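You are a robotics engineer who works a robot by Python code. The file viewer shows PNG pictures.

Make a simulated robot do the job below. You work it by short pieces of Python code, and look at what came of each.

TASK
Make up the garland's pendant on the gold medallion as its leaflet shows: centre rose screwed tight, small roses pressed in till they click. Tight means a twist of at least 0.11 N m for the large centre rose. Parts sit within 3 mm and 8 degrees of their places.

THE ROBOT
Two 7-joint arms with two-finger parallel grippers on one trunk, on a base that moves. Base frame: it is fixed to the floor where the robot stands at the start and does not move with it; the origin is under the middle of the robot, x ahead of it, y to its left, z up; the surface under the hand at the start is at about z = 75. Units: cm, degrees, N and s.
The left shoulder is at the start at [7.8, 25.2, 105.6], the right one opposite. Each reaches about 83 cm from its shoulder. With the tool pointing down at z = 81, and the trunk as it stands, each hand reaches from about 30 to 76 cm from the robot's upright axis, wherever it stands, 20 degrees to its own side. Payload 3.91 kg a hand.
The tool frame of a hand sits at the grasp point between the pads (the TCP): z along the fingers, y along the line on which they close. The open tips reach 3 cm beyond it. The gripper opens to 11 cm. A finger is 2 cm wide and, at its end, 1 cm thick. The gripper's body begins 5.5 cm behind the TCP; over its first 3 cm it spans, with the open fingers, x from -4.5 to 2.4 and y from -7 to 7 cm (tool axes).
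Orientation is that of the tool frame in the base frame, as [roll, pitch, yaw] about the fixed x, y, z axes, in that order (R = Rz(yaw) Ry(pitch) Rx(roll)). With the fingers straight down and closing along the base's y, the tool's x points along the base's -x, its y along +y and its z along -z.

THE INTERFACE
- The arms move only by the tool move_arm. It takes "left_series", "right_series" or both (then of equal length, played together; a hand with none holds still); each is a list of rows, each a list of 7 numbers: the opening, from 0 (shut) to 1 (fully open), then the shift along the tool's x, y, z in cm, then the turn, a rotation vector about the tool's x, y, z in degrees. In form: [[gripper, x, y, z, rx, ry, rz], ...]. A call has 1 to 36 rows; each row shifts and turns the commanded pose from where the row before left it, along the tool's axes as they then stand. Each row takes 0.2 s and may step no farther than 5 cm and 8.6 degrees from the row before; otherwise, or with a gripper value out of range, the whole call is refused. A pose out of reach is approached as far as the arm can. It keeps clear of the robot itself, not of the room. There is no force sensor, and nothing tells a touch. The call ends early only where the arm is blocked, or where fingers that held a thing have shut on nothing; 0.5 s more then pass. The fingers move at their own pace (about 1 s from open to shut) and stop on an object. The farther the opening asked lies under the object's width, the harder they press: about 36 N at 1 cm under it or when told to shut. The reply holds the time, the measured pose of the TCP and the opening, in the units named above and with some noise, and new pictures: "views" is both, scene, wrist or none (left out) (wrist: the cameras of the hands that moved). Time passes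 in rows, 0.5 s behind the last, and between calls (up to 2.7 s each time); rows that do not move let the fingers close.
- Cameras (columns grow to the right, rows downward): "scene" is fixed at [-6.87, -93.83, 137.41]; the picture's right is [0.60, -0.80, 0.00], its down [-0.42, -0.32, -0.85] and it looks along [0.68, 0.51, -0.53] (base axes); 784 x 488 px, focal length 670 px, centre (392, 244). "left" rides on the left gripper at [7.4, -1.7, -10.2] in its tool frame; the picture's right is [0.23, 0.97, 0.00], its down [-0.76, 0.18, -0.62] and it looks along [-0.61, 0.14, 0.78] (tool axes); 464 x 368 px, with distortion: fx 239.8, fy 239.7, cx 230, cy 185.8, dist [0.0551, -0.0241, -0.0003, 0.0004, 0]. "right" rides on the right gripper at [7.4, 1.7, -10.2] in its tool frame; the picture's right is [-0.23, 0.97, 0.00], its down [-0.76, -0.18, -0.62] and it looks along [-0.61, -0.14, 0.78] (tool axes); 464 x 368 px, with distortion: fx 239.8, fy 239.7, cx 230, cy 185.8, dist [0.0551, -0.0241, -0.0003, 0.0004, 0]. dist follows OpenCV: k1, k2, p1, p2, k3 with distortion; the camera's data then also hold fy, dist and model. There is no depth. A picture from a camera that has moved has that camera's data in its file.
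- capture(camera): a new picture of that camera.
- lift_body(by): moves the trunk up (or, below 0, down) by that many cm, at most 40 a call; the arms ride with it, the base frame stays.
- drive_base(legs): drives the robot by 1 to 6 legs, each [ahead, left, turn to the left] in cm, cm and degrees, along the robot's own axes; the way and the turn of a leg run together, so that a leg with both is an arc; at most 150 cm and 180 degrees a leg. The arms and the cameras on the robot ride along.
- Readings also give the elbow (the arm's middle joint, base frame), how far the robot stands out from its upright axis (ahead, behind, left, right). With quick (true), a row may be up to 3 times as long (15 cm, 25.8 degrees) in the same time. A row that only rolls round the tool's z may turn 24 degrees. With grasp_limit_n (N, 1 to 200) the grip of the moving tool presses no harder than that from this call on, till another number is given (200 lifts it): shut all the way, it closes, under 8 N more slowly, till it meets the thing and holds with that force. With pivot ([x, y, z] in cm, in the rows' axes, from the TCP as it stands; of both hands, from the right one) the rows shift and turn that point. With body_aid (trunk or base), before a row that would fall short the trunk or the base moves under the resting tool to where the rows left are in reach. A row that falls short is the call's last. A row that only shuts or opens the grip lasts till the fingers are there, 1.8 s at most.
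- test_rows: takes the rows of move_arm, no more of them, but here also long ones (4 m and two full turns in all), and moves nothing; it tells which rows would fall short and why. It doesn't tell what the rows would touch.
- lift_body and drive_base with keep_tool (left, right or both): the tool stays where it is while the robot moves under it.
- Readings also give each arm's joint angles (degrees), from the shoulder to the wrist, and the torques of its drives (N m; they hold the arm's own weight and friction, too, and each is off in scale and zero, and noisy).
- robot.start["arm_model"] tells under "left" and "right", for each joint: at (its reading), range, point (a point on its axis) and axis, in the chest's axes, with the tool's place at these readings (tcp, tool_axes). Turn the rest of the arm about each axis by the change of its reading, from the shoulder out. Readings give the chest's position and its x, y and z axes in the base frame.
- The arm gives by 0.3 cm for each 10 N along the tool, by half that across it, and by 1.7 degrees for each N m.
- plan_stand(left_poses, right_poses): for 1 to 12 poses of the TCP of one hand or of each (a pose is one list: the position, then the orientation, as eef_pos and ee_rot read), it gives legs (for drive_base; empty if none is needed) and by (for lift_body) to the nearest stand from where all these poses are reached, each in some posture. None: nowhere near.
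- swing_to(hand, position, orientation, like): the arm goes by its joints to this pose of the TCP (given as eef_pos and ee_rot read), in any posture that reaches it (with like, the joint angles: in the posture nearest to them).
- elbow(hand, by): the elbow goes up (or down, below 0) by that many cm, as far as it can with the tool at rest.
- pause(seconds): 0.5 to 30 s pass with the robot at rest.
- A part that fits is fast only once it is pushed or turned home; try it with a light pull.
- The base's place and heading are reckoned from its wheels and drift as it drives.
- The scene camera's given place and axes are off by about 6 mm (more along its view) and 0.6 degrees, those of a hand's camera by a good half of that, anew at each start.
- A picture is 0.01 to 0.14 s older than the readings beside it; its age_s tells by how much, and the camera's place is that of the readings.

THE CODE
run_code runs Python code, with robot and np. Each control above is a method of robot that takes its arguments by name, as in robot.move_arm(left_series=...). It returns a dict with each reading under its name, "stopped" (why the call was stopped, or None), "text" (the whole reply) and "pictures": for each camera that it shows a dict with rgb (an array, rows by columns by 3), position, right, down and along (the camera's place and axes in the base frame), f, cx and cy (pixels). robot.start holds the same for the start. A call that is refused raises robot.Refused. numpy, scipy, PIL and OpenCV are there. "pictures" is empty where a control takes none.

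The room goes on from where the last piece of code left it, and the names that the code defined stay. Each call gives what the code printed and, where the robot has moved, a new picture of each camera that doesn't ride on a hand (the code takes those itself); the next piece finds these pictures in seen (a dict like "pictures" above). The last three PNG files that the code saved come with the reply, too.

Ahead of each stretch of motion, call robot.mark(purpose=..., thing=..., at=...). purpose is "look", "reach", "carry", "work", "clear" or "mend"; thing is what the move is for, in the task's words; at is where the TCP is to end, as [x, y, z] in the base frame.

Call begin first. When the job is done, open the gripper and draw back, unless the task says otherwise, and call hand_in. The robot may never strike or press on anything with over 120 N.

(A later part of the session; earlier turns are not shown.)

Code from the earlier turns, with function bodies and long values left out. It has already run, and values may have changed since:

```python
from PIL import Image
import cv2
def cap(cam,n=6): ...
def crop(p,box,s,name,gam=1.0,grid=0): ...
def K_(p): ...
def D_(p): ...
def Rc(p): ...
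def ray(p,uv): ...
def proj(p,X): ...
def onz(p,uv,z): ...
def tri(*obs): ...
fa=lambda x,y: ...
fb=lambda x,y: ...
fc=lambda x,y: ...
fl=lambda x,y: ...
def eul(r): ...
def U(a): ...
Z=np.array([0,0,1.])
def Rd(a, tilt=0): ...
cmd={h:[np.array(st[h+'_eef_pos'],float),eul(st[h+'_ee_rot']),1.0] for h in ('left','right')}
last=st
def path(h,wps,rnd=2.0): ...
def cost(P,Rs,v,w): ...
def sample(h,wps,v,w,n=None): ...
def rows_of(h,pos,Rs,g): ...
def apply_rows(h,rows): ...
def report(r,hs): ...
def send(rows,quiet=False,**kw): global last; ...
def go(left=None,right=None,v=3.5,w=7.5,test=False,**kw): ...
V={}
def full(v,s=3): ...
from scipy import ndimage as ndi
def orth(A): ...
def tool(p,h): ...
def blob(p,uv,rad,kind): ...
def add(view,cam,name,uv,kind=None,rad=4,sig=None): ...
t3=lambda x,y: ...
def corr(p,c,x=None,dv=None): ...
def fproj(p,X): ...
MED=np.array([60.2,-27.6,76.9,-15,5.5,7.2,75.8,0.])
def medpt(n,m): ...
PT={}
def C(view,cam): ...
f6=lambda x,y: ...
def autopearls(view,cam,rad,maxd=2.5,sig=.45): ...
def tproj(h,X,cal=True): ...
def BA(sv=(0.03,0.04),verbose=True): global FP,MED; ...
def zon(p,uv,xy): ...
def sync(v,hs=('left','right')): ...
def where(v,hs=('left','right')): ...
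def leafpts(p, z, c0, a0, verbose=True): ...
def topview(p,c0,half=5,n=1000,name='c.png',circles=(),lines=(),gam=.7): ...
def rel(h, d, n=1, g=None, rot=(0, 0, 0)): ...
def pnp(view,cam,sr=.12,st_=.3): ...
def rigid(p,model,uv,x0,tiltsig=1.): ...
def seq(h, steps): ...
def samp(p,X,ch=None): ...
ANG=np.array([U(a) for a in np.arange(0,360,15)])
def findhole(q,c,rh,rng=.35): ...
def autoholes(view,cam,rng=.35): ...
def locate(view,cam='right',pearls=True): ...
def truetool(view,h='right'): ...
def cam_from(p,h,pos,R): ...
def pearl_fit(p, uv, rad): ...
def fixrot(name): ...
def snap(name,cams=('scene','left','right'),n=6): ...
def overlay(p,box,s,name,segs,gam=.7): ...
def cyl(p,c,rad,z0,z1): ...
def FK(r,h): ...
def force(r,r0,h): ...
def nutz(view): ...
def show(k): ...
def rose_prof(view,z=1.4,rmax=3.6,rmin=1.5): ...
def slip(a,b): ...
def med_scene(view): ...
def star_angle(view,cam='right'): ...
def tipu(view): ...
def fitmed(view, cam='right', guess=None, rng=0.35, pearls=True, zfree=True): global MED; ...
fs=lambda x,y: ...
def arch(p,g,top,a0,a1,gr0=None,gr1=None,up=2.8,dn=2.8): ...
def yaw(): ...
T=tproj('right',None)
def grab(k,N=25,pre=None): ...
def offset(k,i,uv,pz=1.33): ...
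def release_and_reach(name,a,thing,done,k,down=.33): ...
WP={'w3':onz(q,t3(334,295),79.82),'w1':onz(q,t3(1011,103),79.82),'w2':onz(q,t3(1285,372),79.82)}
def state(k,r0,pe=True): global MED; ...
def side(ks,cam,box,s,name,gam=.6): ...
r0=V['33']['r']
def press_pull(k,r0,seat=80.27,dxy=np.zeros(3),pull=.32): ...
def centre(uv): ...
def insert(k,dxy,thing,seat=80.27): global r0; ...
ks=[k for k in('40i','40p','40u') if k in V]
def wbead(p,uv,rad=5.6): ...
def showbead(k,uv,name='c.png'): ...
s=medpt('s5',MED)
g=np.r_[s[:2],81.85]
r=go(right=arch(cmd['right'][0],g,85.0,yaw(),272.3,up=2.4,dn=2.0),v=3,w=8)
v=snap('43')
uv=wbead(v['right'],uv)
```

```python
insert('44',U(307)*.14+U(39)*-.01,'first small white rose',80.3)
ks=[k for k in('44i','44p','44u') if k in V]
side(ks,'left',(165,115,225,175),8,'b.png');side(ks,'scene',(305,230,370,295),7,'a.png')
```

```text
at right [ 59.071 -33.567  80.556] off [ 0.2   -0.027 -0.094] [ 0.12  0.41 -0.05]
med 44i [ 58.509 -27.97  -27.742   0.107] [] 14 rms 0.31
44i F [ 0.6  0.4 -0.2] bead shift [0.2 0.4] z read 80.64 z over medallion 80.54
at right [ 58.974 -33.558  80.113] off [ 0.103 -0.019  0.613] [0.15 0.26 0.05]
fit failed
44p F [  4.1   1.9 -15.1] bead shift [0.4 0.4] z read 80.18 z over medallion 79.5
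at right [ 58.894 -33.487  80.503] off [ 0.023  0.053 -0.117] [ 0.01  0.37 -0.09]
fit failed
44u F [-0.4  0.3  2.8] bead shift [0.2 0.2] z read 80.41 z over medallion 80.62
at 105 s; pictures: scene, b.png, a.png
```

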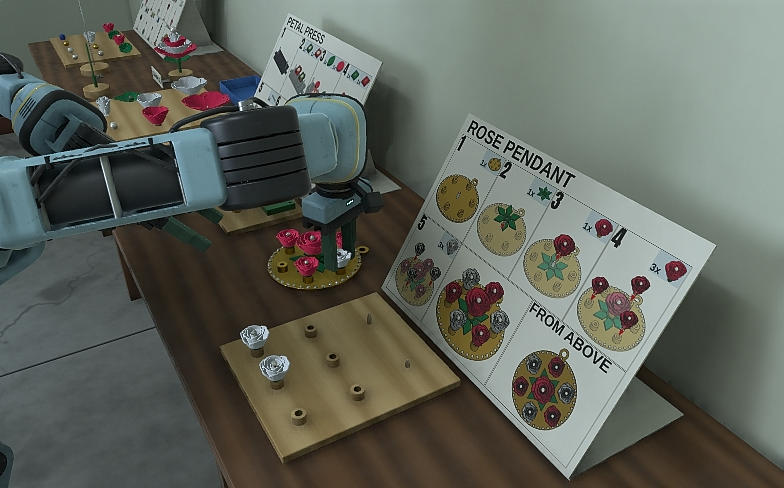

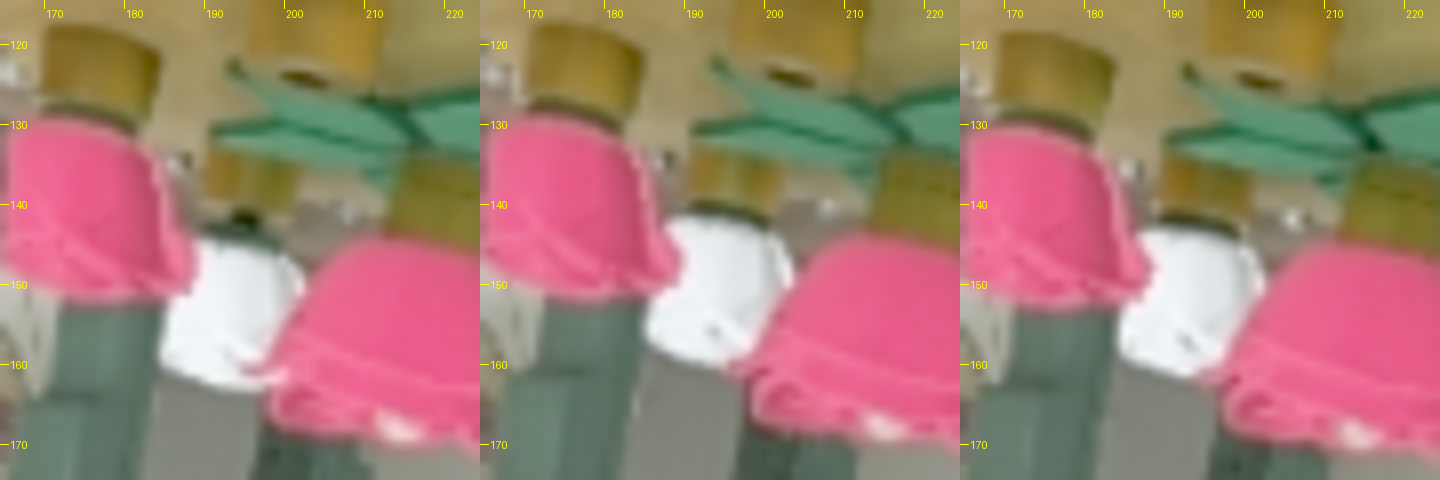

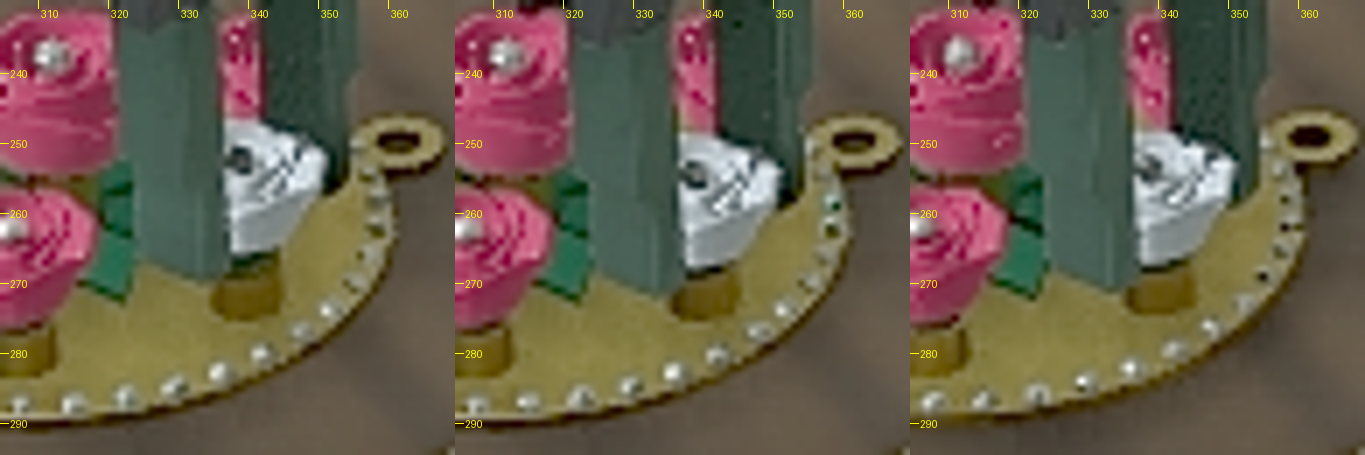

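```python
PT['w1']=PT['w1']+[-.02,-.08,0]
g=release_and_reach('w1',220,'second small white rose','first small white rose','45',down=.32)
r=go(right=arch(cmd['right'][0],g,84.8,yaw(),222,.39,.48,up=3.4),v=3.2,w=8)
v=snap('45');uv=wbead(v['right'],np.array([230.5,166.8]));print(uv,onz(T,uv,1.33));showbead('45',uv)
```

```text
at right [ 58.932 -33.531  80.125] off [ 0.061  0.008 -0.175] [0.14 0.14 0.  ]
med 45a [ 58.574 -28.043 -27.945   0.165] [] 11 rms 0.16
t 108.4 stopped None chest [6.14, -0.04, 106.65]
right pos [34.01, -44.54, 81.13] err [ 0.12 -0.   -0.02] roterr [-0.15 -0.13 -0.1 ] grip 5.31
   q [-25.9, 81.5, 50.3, 129.2, 81.0, -86.4, -9.3] tau [2.8, 10.29, 6.88, 1.54, -0.12, 0.19, -0.05] elbow [6.61, -58.73, 102.51]
at right [ 34.018 -44.544  81.105] off [ 0.126 -0.004 -0.045] [-0.18 -0.06 -0.1 ]
[230.5 167. ] [-0.008  0.013  1.33 ]
at 108 s; pictures: scene, c.png
```

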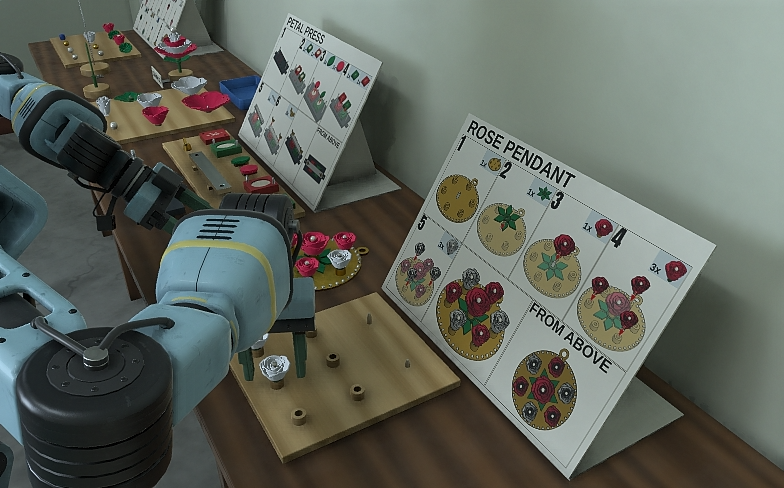

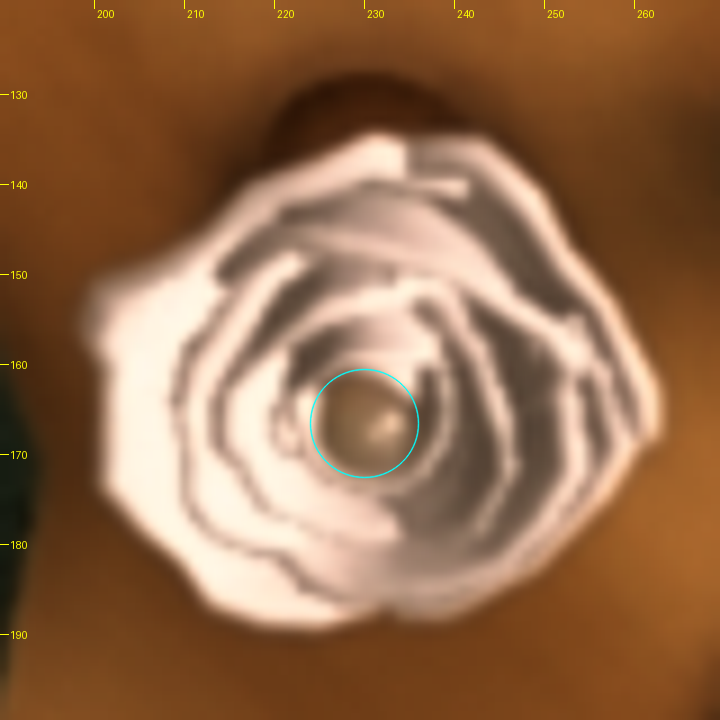

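```python
r,v=grab('46');uv=wbead(v['right'],np.array([230.5,166.8]));print(uv,onz(T,uv,1.33))
assert 3<r['right_grip_width']<4.4
s=medpt('s1',MED);g=np.r_[s[:2],81.85]
robot.mark(purpose='carry',thing='second small white rose to its socket',at=[s[0],s[1],80.25])
r=go(right=arch(cmd['right'][0],g,86.2,yaw(),212.2,up=3.2,dn=2.9),v=3,w=8)
v=snap('47');uv=wbead(v['right'],uv);dxy=offset('47',1,uv)
crop(v['left'],(235,120,295,180),14,'b.png',.7,10)
```

```text
at right [ 34.024 -44.535  81.093] off [ 0.133  0.005 -0.057] [-0.19 -0.04 -0.09]
grip 3.43
[230.7 167. ] [-0.011  0.025  1.33 ]
t 113.0 stopped None chest [6.21, 0.02, 106.44]
right pos [63.35, -25.36, 81.9] err [ 0.12 -0.23  0.05] roterr [ 0.19 -0.12 -0.4 ] grip 3.43
   q [-56.2, 146.5, 79.9, 70.5, 94.0, -81.2, 4.8] tau [15.69, 0.31, 7.1, -0.09, -0.06, 0.04, -0.13] elbow [37.18, -41.24, 105.24]
at right [ 63.387 -25.33   81.809] off [ 0.16  -0.201 -0.041] [ 0.01  0.01 -0.31]
med 47 [ 58.404 -27.881 -27.616   0.085] [] 6 rms 0.28
bead in tool [-0.011  0.025  1.33 ] tip [ 63.222 -25.101  77.05 ] socket [ 63.04  -24.941  76.619] need [-0.182  0.16  -0.431]
at 113 s; pictures: scene, c.png, a.png, b.png
```

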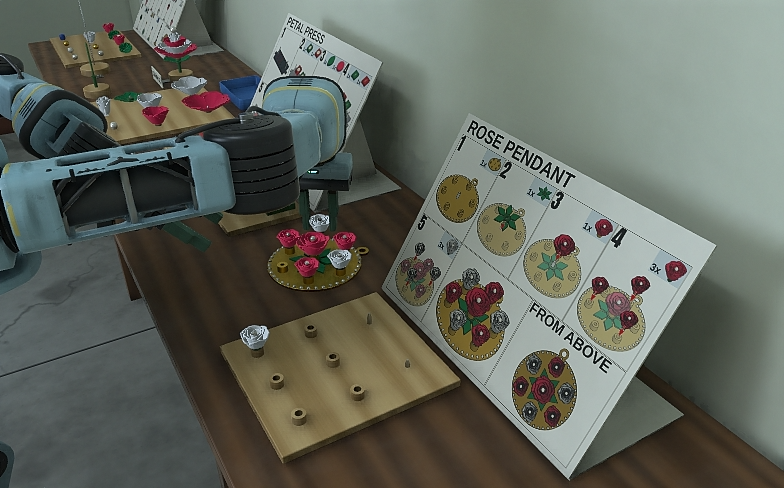

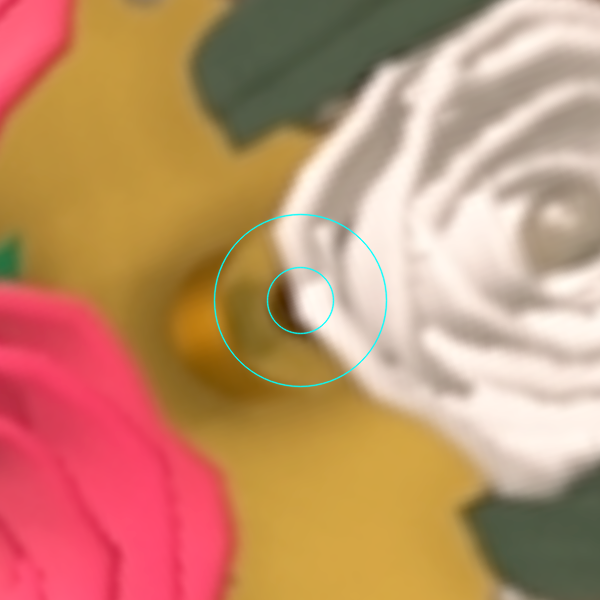

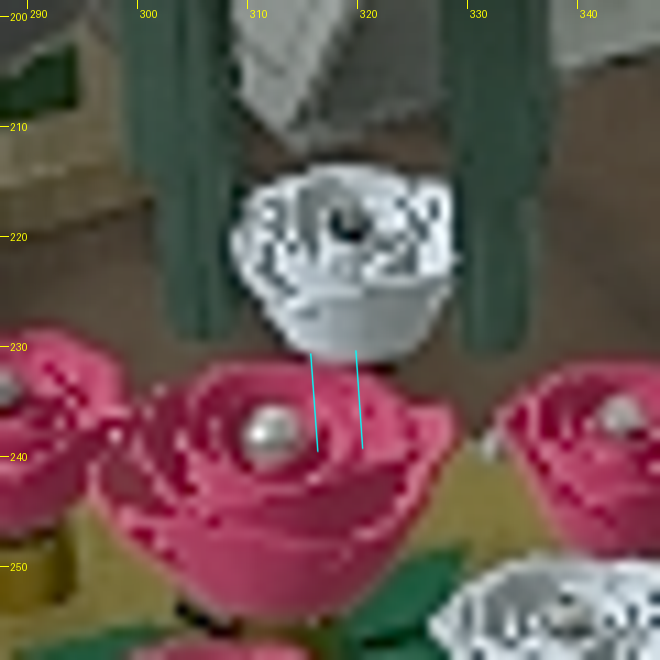

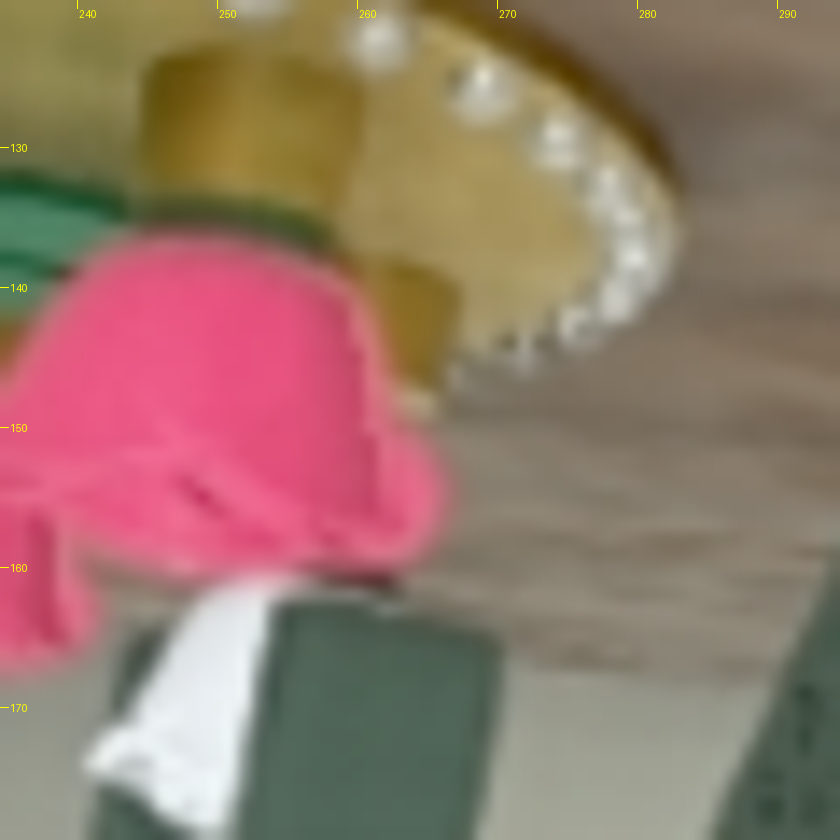

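```python
def by_beads(k,i,held_scene=None):
    out={}
    for cam in('right','scene'):
        q=C(k,cam);P=[]
        for X in(np.r_[medpt('s%d'%((i-1)%6),MED)[:2],78.92],np.r_[medpt('s%d'%((i+1)%6),MED)[:2],78.92],np.r_[MED[:2],80.0]):
            u=fproj(q,X)[0];rad=(.45 if X[2]>79.5 else .33)*q['f']/((X-q['position'])@q['along'])
            if cam=='right':
                X=X+Z*.07
                try: b=pearl_fit(q,u,rad*1.05)[0]
                except Exception: b=u*np.nan
            else: b=blob(q,u,4.5,'pearl')
            P.append(onz(q,b,X[2]) if np.isfinite(b).all() else X*np.nan)
        mid=(P[0]+P[1])/2;e=(P[1]-P[0]);L=np.linalg.norm(e);n=np.cross(e/L,Z);s=mid+n*MED[4]/2
        print(cam,np.array(P).round(2).tolist(),'span',L.round(2),'(9.51) centre',(mid-n*MED[4]/2).round(2),'socket',s.round(3));out[cam]=s
    return out
o=by_beads('47',1)
qs=C('47','scene');u0=fproj(qs,medpt('s1',MED)+Z*.085)[0].astype(int)
b=np.array([u0[0]-30+347/11,u0[1]-40+220/11]);X=onz(qs,b,81.85-1.33-.07);print('held bead by scene',X,'need along 127:',(o['scene']-X)@U(134))
crop(v['right'],(60,0,400,220),4,'c.png',.8,20)
topview(C('47','right'),np.r_[o['right'][:2],76.6],half=1.6,n=700,circles=(.33,.86),gam=.7,name='b.png');
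```

```text
right [[63.31, -30.45, 78.99], [58.23, -22.43, 78.99], [58.46, -27.91, 80.07]] span 9.5 (9.51) centre [ 58.45 -27.91  78.99] socket [ 63.087 -24.969  78.99 ]
scene [[63.55, -30.44, 78.92], [58.42, -22.33, 78.92], [58.71, -27.81, 80.0]] span 9.6 (9.51) centre [ 58.66 -27.85  78.92] socket [ 63.305 -24.921  78.92 ]
held bead by scene [ 63.518 -24.973  80.45 ] need along 127: 0.18506419418671496
at 113 s; pictures: c.png, b.png
```

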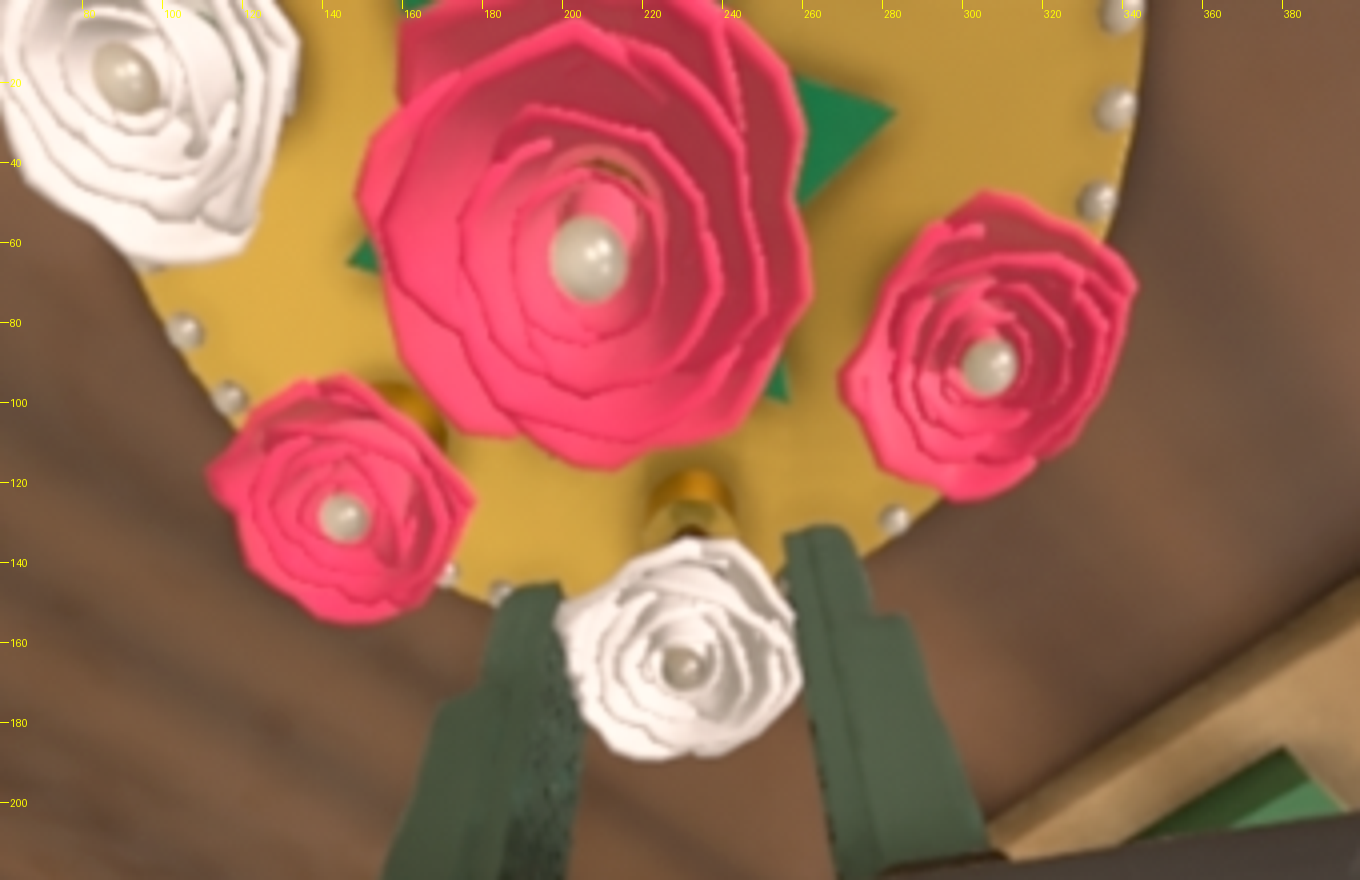

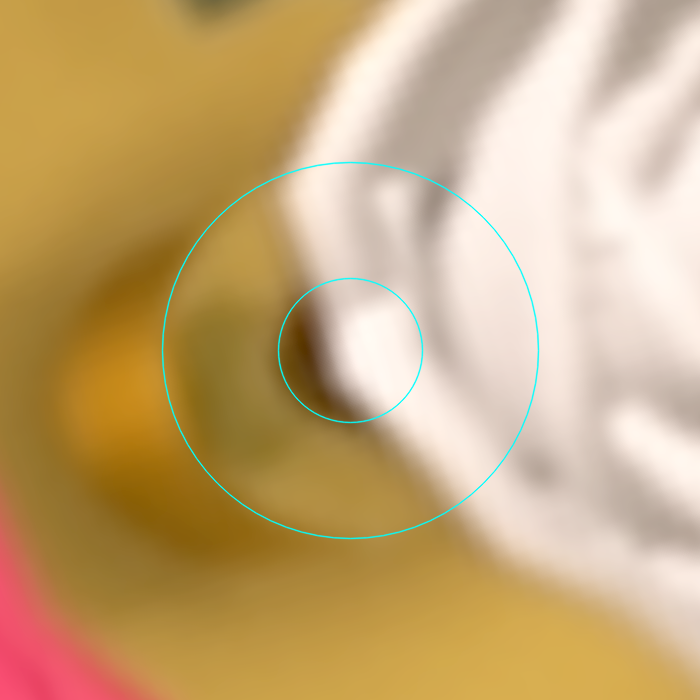

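```python
insert('48',np.array([-.13,.13,0]),'second small white rose',80.33)
ks=[k for k in('48i','48p','48u') if k in V]
side(ks,'left',(225,100,295,180),7,'b.png');side(ks,'right',(180,60,330,200),3.3,'c.png',1)
```

```text
at right [ 63.231 -25.027  80.55 ] off [ 0.134 -0.028 -0.13 ] [ 0.09  0.03 -0.24]
med 48i [ 58.454 -27.882 -27.507   0.094] [] 5 rms 0.09
48i F [-0.9  0.4  1.1] bead shift [0.2 0. ] z read 80.64 z over medallion 80.59
at right [ 63.229 -25.154  80.173] off [ 0.132 -0.156  0.643] [-0.07 -0.21 -0.16]
fit failed
48p F [  1.4   4.4 -11.2] bead shift [0.2 0.2] z read 80.23 z over medallion 79.53
at right [ 63.199 -24.989  80.369] off [ 0.102  0.009 -0.281] [ 0.12 -0.11 -0.3 ]
med 48u [ 58.666 -27.968 -27.762   0.009] [] 2 rms 0.08
48u F [-1.  -0.2  3.2] bead shift [0.4 0. ] z read 80.41 z over medallion 80.64
at 116 s; pictures: scene, b.png, c.png
```

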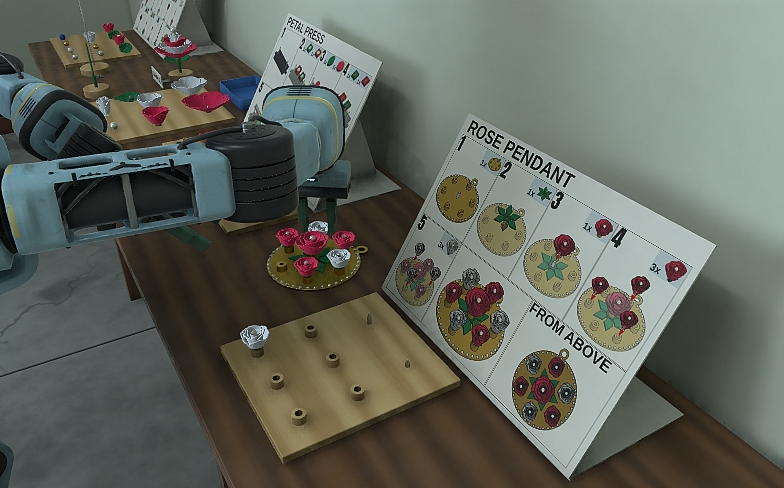

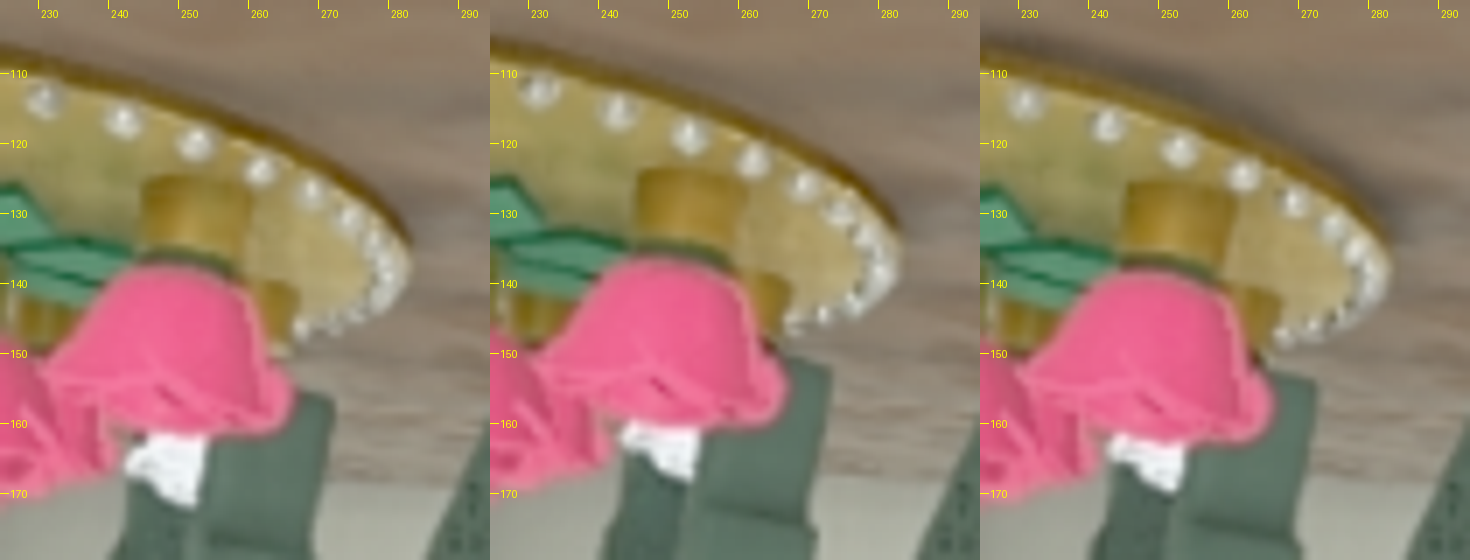

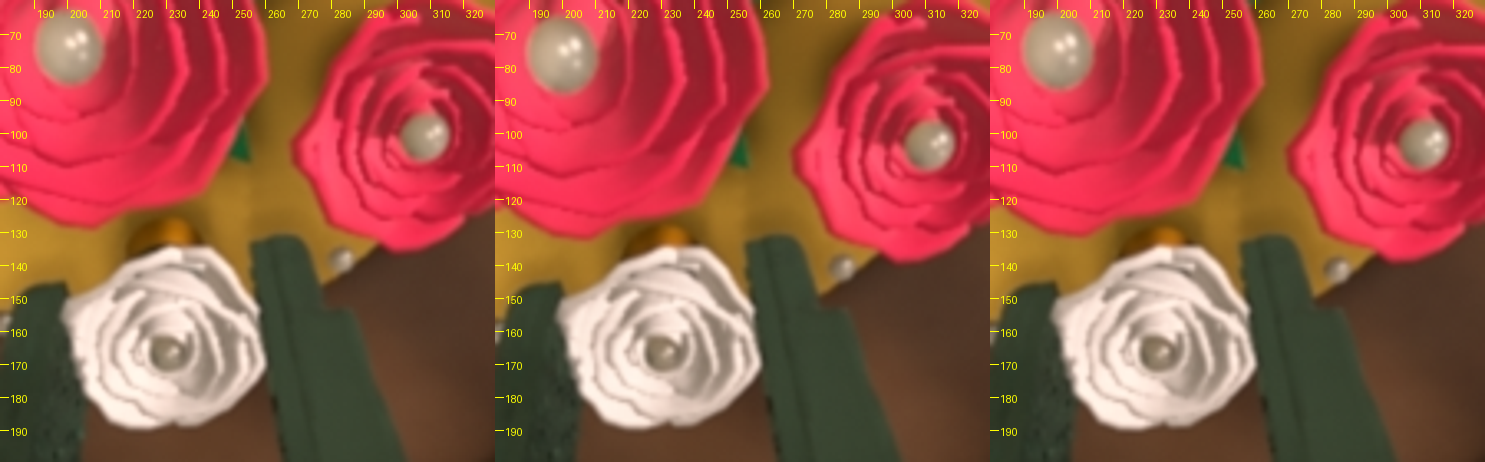

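```python
PT['w2']=np.array([36.58,-38.02,79.82])
g=release_and_reach('w2',180,'third small white rose','second small white rose','49',down=.32)
r=go(right=arch(cmd['right'][0],g,85.0,yaw(),180,.39,.48,up=3.6),v=3.2,w=8)
v=snap('49');uv=wbead(v['right'],np.array([230.5,166.8]));print(uv,onz(T,uv,1.33));showbead('49',uv)
```

```text
at right [ 63.243 -25.013  80.116] off [ 0.146 -0.015 -0.214] [ 0.07  0.06 -0.18]
med 49a [ 58.521 -27.814 -27.605   0.132] [] 4 rms 0.07
t 120.2 stopped None chest [6.09, 0.04, 106.57]
right pos [36.61, -37.96, 81.11] err [ 0.05 -0.01 -0.04] roterr [ 0.1 -0.1 -0.3] grip 5.18
   q [-42.9, 95.6, 63.6, 131.2, 83.1, -80.0, 47.3] tau [5.6, 5.12, 6.79, 1.42, -0.14, 0.09, -0.14] elbow [13.87, -58.02, 105.71]
at right [ 36.586 -37.898  81.013] off [ 0.026  0.052 -0.137] [-0.04 -0.01 -0.2 ]
[229.5 167.6] [-0.037 -0.055  1.33 ]
at 120 s; pictures: scene, c.png
```

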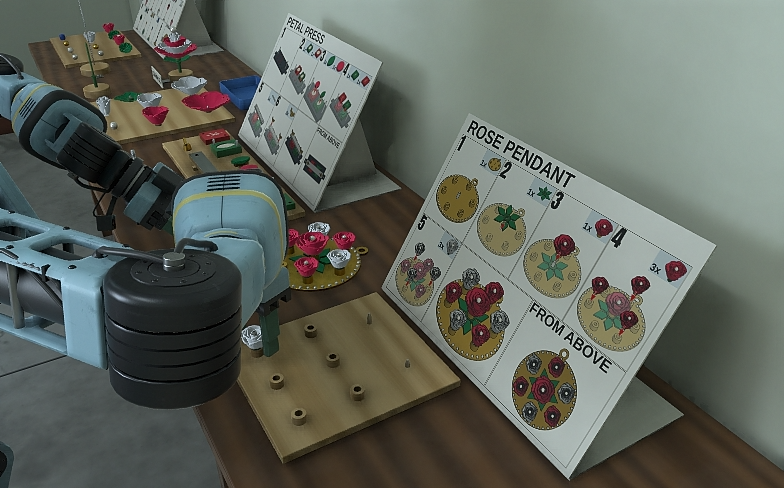

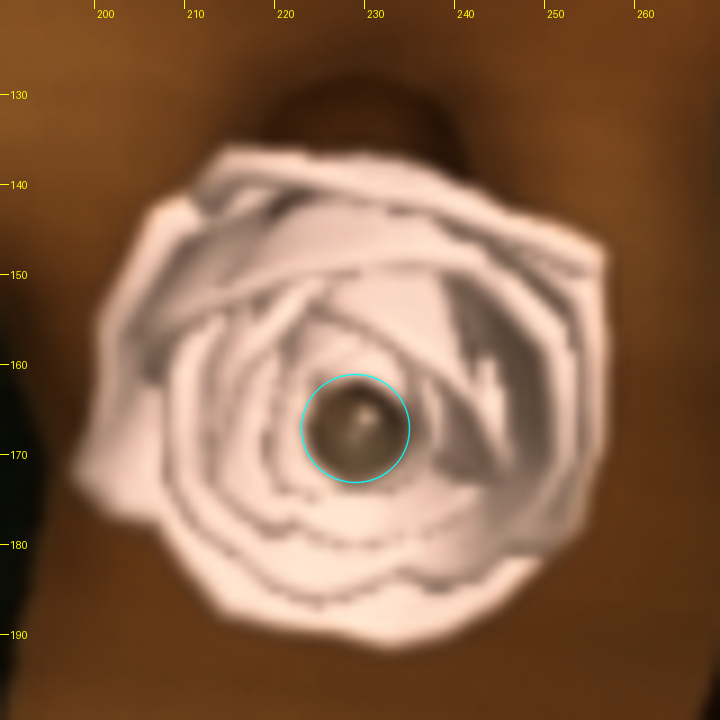

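```python
r,v=grab('50',pre=centre(uv));uv=wbead(v['right'],np.array([230.5,166.8]));print(uv,onz(T,uv,1.33))
assert 3<r['right_grip_width']<4.4
MED[:2]=[58.55,-27.9]
s=medpt('s3',MED);g=np.r_[s[:2],81.85]
robot.mark(purpose='carry',thing='third small white rose to its socket',at=[s[0],s[1],80.25])
r=go(right=arch(cmd['right'][0],g,84.6,yaw(),152.4,up=2.2,dn=1.7),v=3,w=8)
v=snap('51');uv=wbead(v['right'],uv);dxy=offset('51',3,uv)
crop(v['left'],(172,100,232,160),14,'b.png',.7,10)
```

```text
at right [ 36.756 -37.921  81.061] off [ 0.159  0.094 -0.089] [ 0.07  0.05 -0.14]
grip 3.38
[230.5 167.4] [-0.036  0.007  1.33 ]
t 123.9 stopped None chest [6.09, 0.04, 106.59]
right pos [53.78, -25.5, 81.74] err [ 0.1  -0.14 -0.11] roterr [0.05 0.09 0.  ] grip 3.38
   q [-50.4, 134.2, 72.2, 98.7, 93.1, -76.8, 79.4] tau [13.01, 0.45, 8.49, 0.03, -0.23, 0.2, -0.1] elbow [32.86, -46.98, 107.52]
at right [ 53.715 -25.385  81.729] off [ 0.03  -0.029 -0.121] [-0.08  0.18 -0.07]
med 51 [ 58.554 -27.836 -27.734   0.012] [] 16 rms 0.2
bead in tool [-0.036  0.007  1.33 ] tip [ 53.705 -25.373  77.05 ] socket [ 53.695 -25.281  76.547] need [-0.01   0.092 -0.503]
at 124 s; pictures: scene, c.png, a.png, b.png
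```

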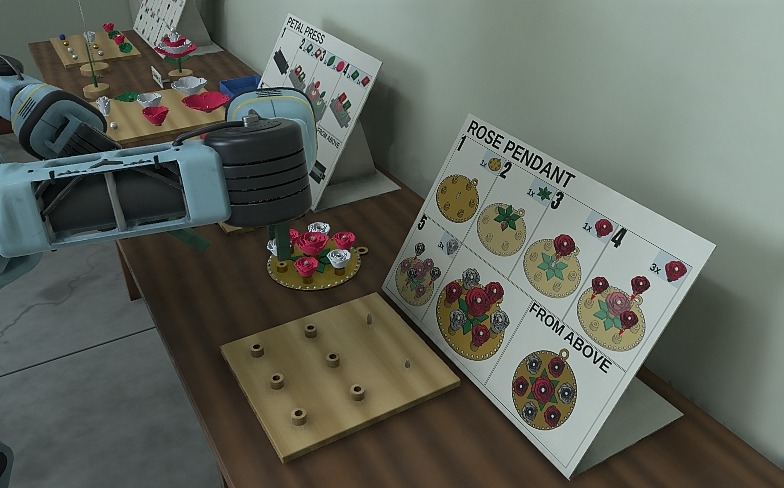

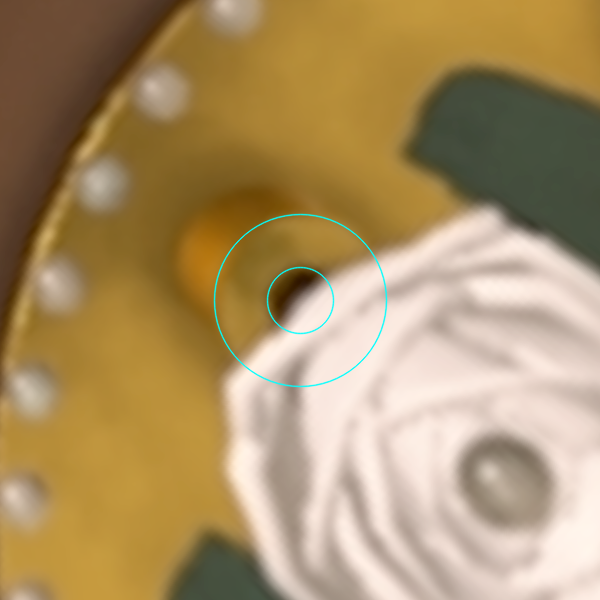

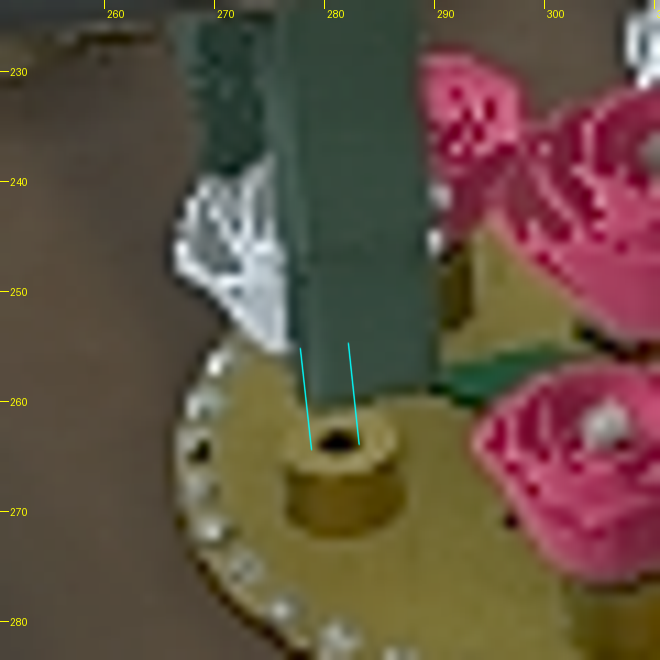

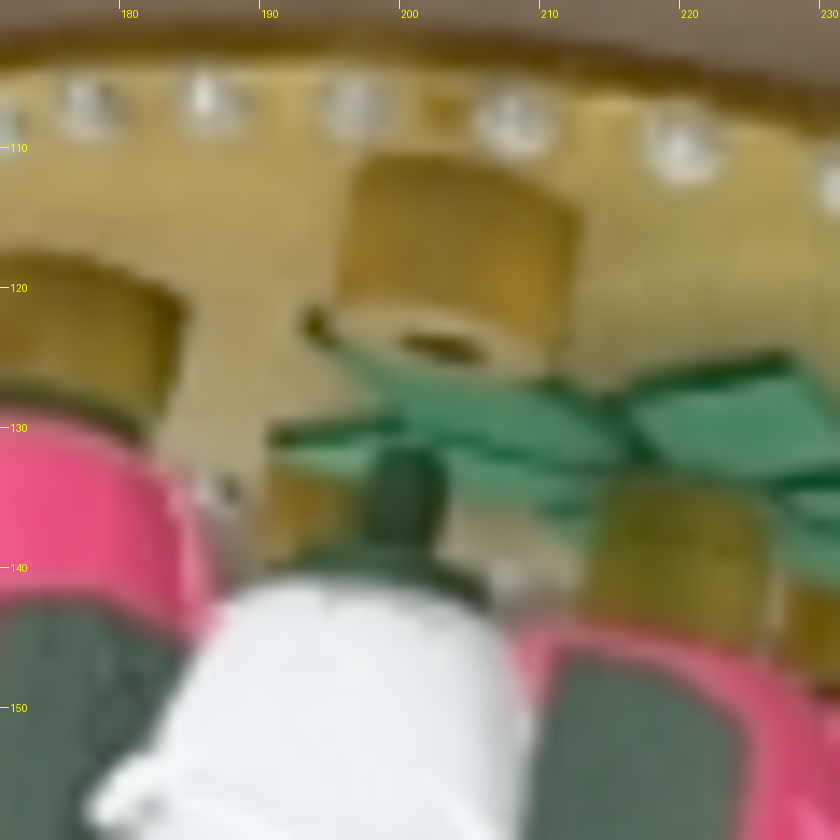

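```python
insert('52',np.array([.04,.09,0]),'third small white rose',80.3)
ks=[k for k in('52i','52p','52u') if k in V]
side(ks,'left',(165,90,235,170),7,'b.png')
```

```text
at right [ 53.97  -25.25   80.636] off [ 0.245  0.015 -0.014] [-0.07  0.11 -0.04]
med 52i [ 58.511 -27.824 -27.805   0.114] [] 16 rms 0.22
52i F [-0.5  0.3 -0.1] bead shift [0. 0.] z read 80.48 z over medallion 80.54
at right [ 53.847 -25.346  80.094] off [ 0.123 -0.08   0.594] [ 0.03 -0.17 -0.18]
fit failed
52p F [  3.9   3.1 -14.7] bead shift [0. 0.] z read 80.1 z over medallion 79.5
at right [ 53.923 -25.31   80.389] off [ 0.198 -0.044 -0.231] [ 0.02  0.39 -0.1 ]
fit failed
52u F [-0.5 -0.   3.1] bead shift [0. 0.] z read 80.34 z over medallion 80.62
at 127 s; pictures: scene, b.png
```

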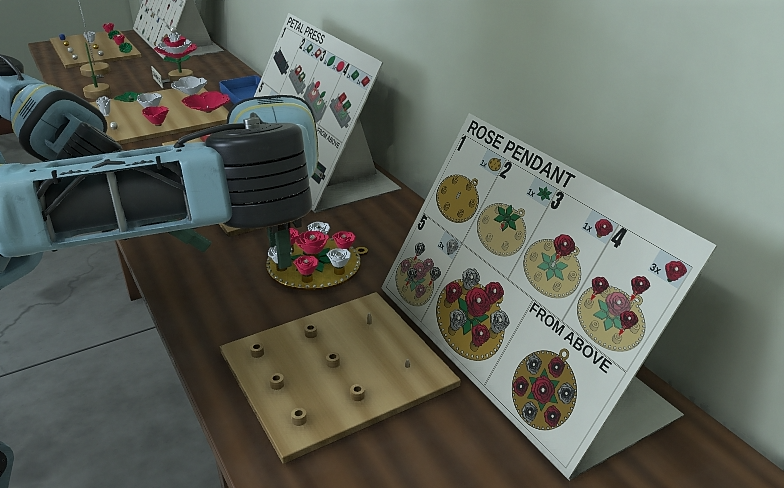

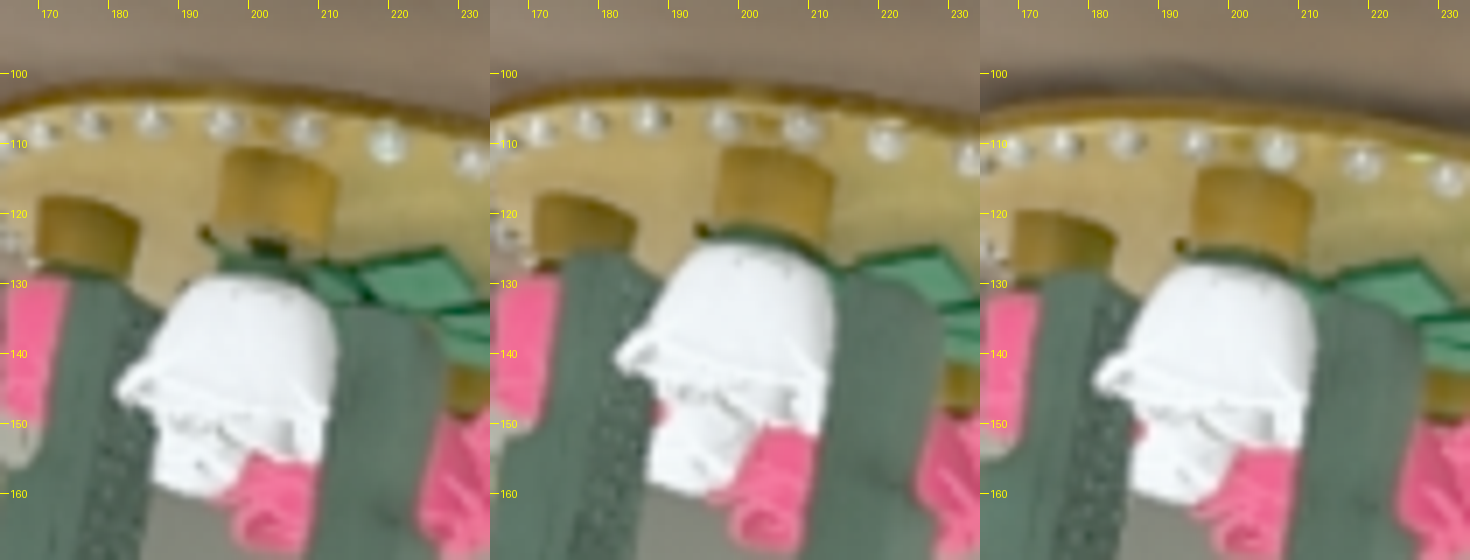

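```python
p=cmd['right'][0].copy();g=np.array([51,-30,95.]);pl=cmd['left'][0]
robot.mark(purpose='clear',thing='finished pendant',at=g.tolist())
r=send({'right':seq('right',[([0,0,-.34],1),([0,0,0],1,.39)])},quiet=True)
r=go(right=[(p+Z*3.4,None,.39),(g,Rd(170),1.0)],left=[(pl+[-3,8,9],None,1.0)],v=2.6,w=8)
v=snap('53');crop(v['right'],(130,20,330,190),6,'c.png',.9,20);crop(v['scene'],(250,205,385,305),9,'a.png',.7,20);crop(v['left'],(120,20,330,170),6,'b.png',.7,20)
```

```text
t 129.7 stopped None chest [6.13, 0.02, 106.82]
left pos [44.45, -5.7, 92.09] err [ 0.13 -0.06 -0.06] roterr [-0.28  0.03  0.17] grip 10.79
   q [122.2, 25.2, -93.0, 127.1, -135.2, 58.0, -117.0] tau [14.86, 0.66, 7.44, -1.03, -0.59, -0.27, 0.11] elbow [38.92, 36.56, 105.72]
right pos [51.23, -30.03, 94.89] err [ 0.23 -0.03 -0.11] roterr [-0.16  0.23 -0.2 ] grip 11.0
   q [-38.9, 125.1, 79.3, 103.2, 101.5, -92.4, 57.8] tau [12.14, 4.19, 8.22, -0.72, -0.07, -0.02, -0.1] elbow [28.26, -50.6, 112.1]
at right [ 51.006 -30.107  94.929] off [ 0.006 -0.107 -0.071] [-0.07  0.29 -0.21]
at 130 s; pictures: scene, c.png, a.png, b.png
```

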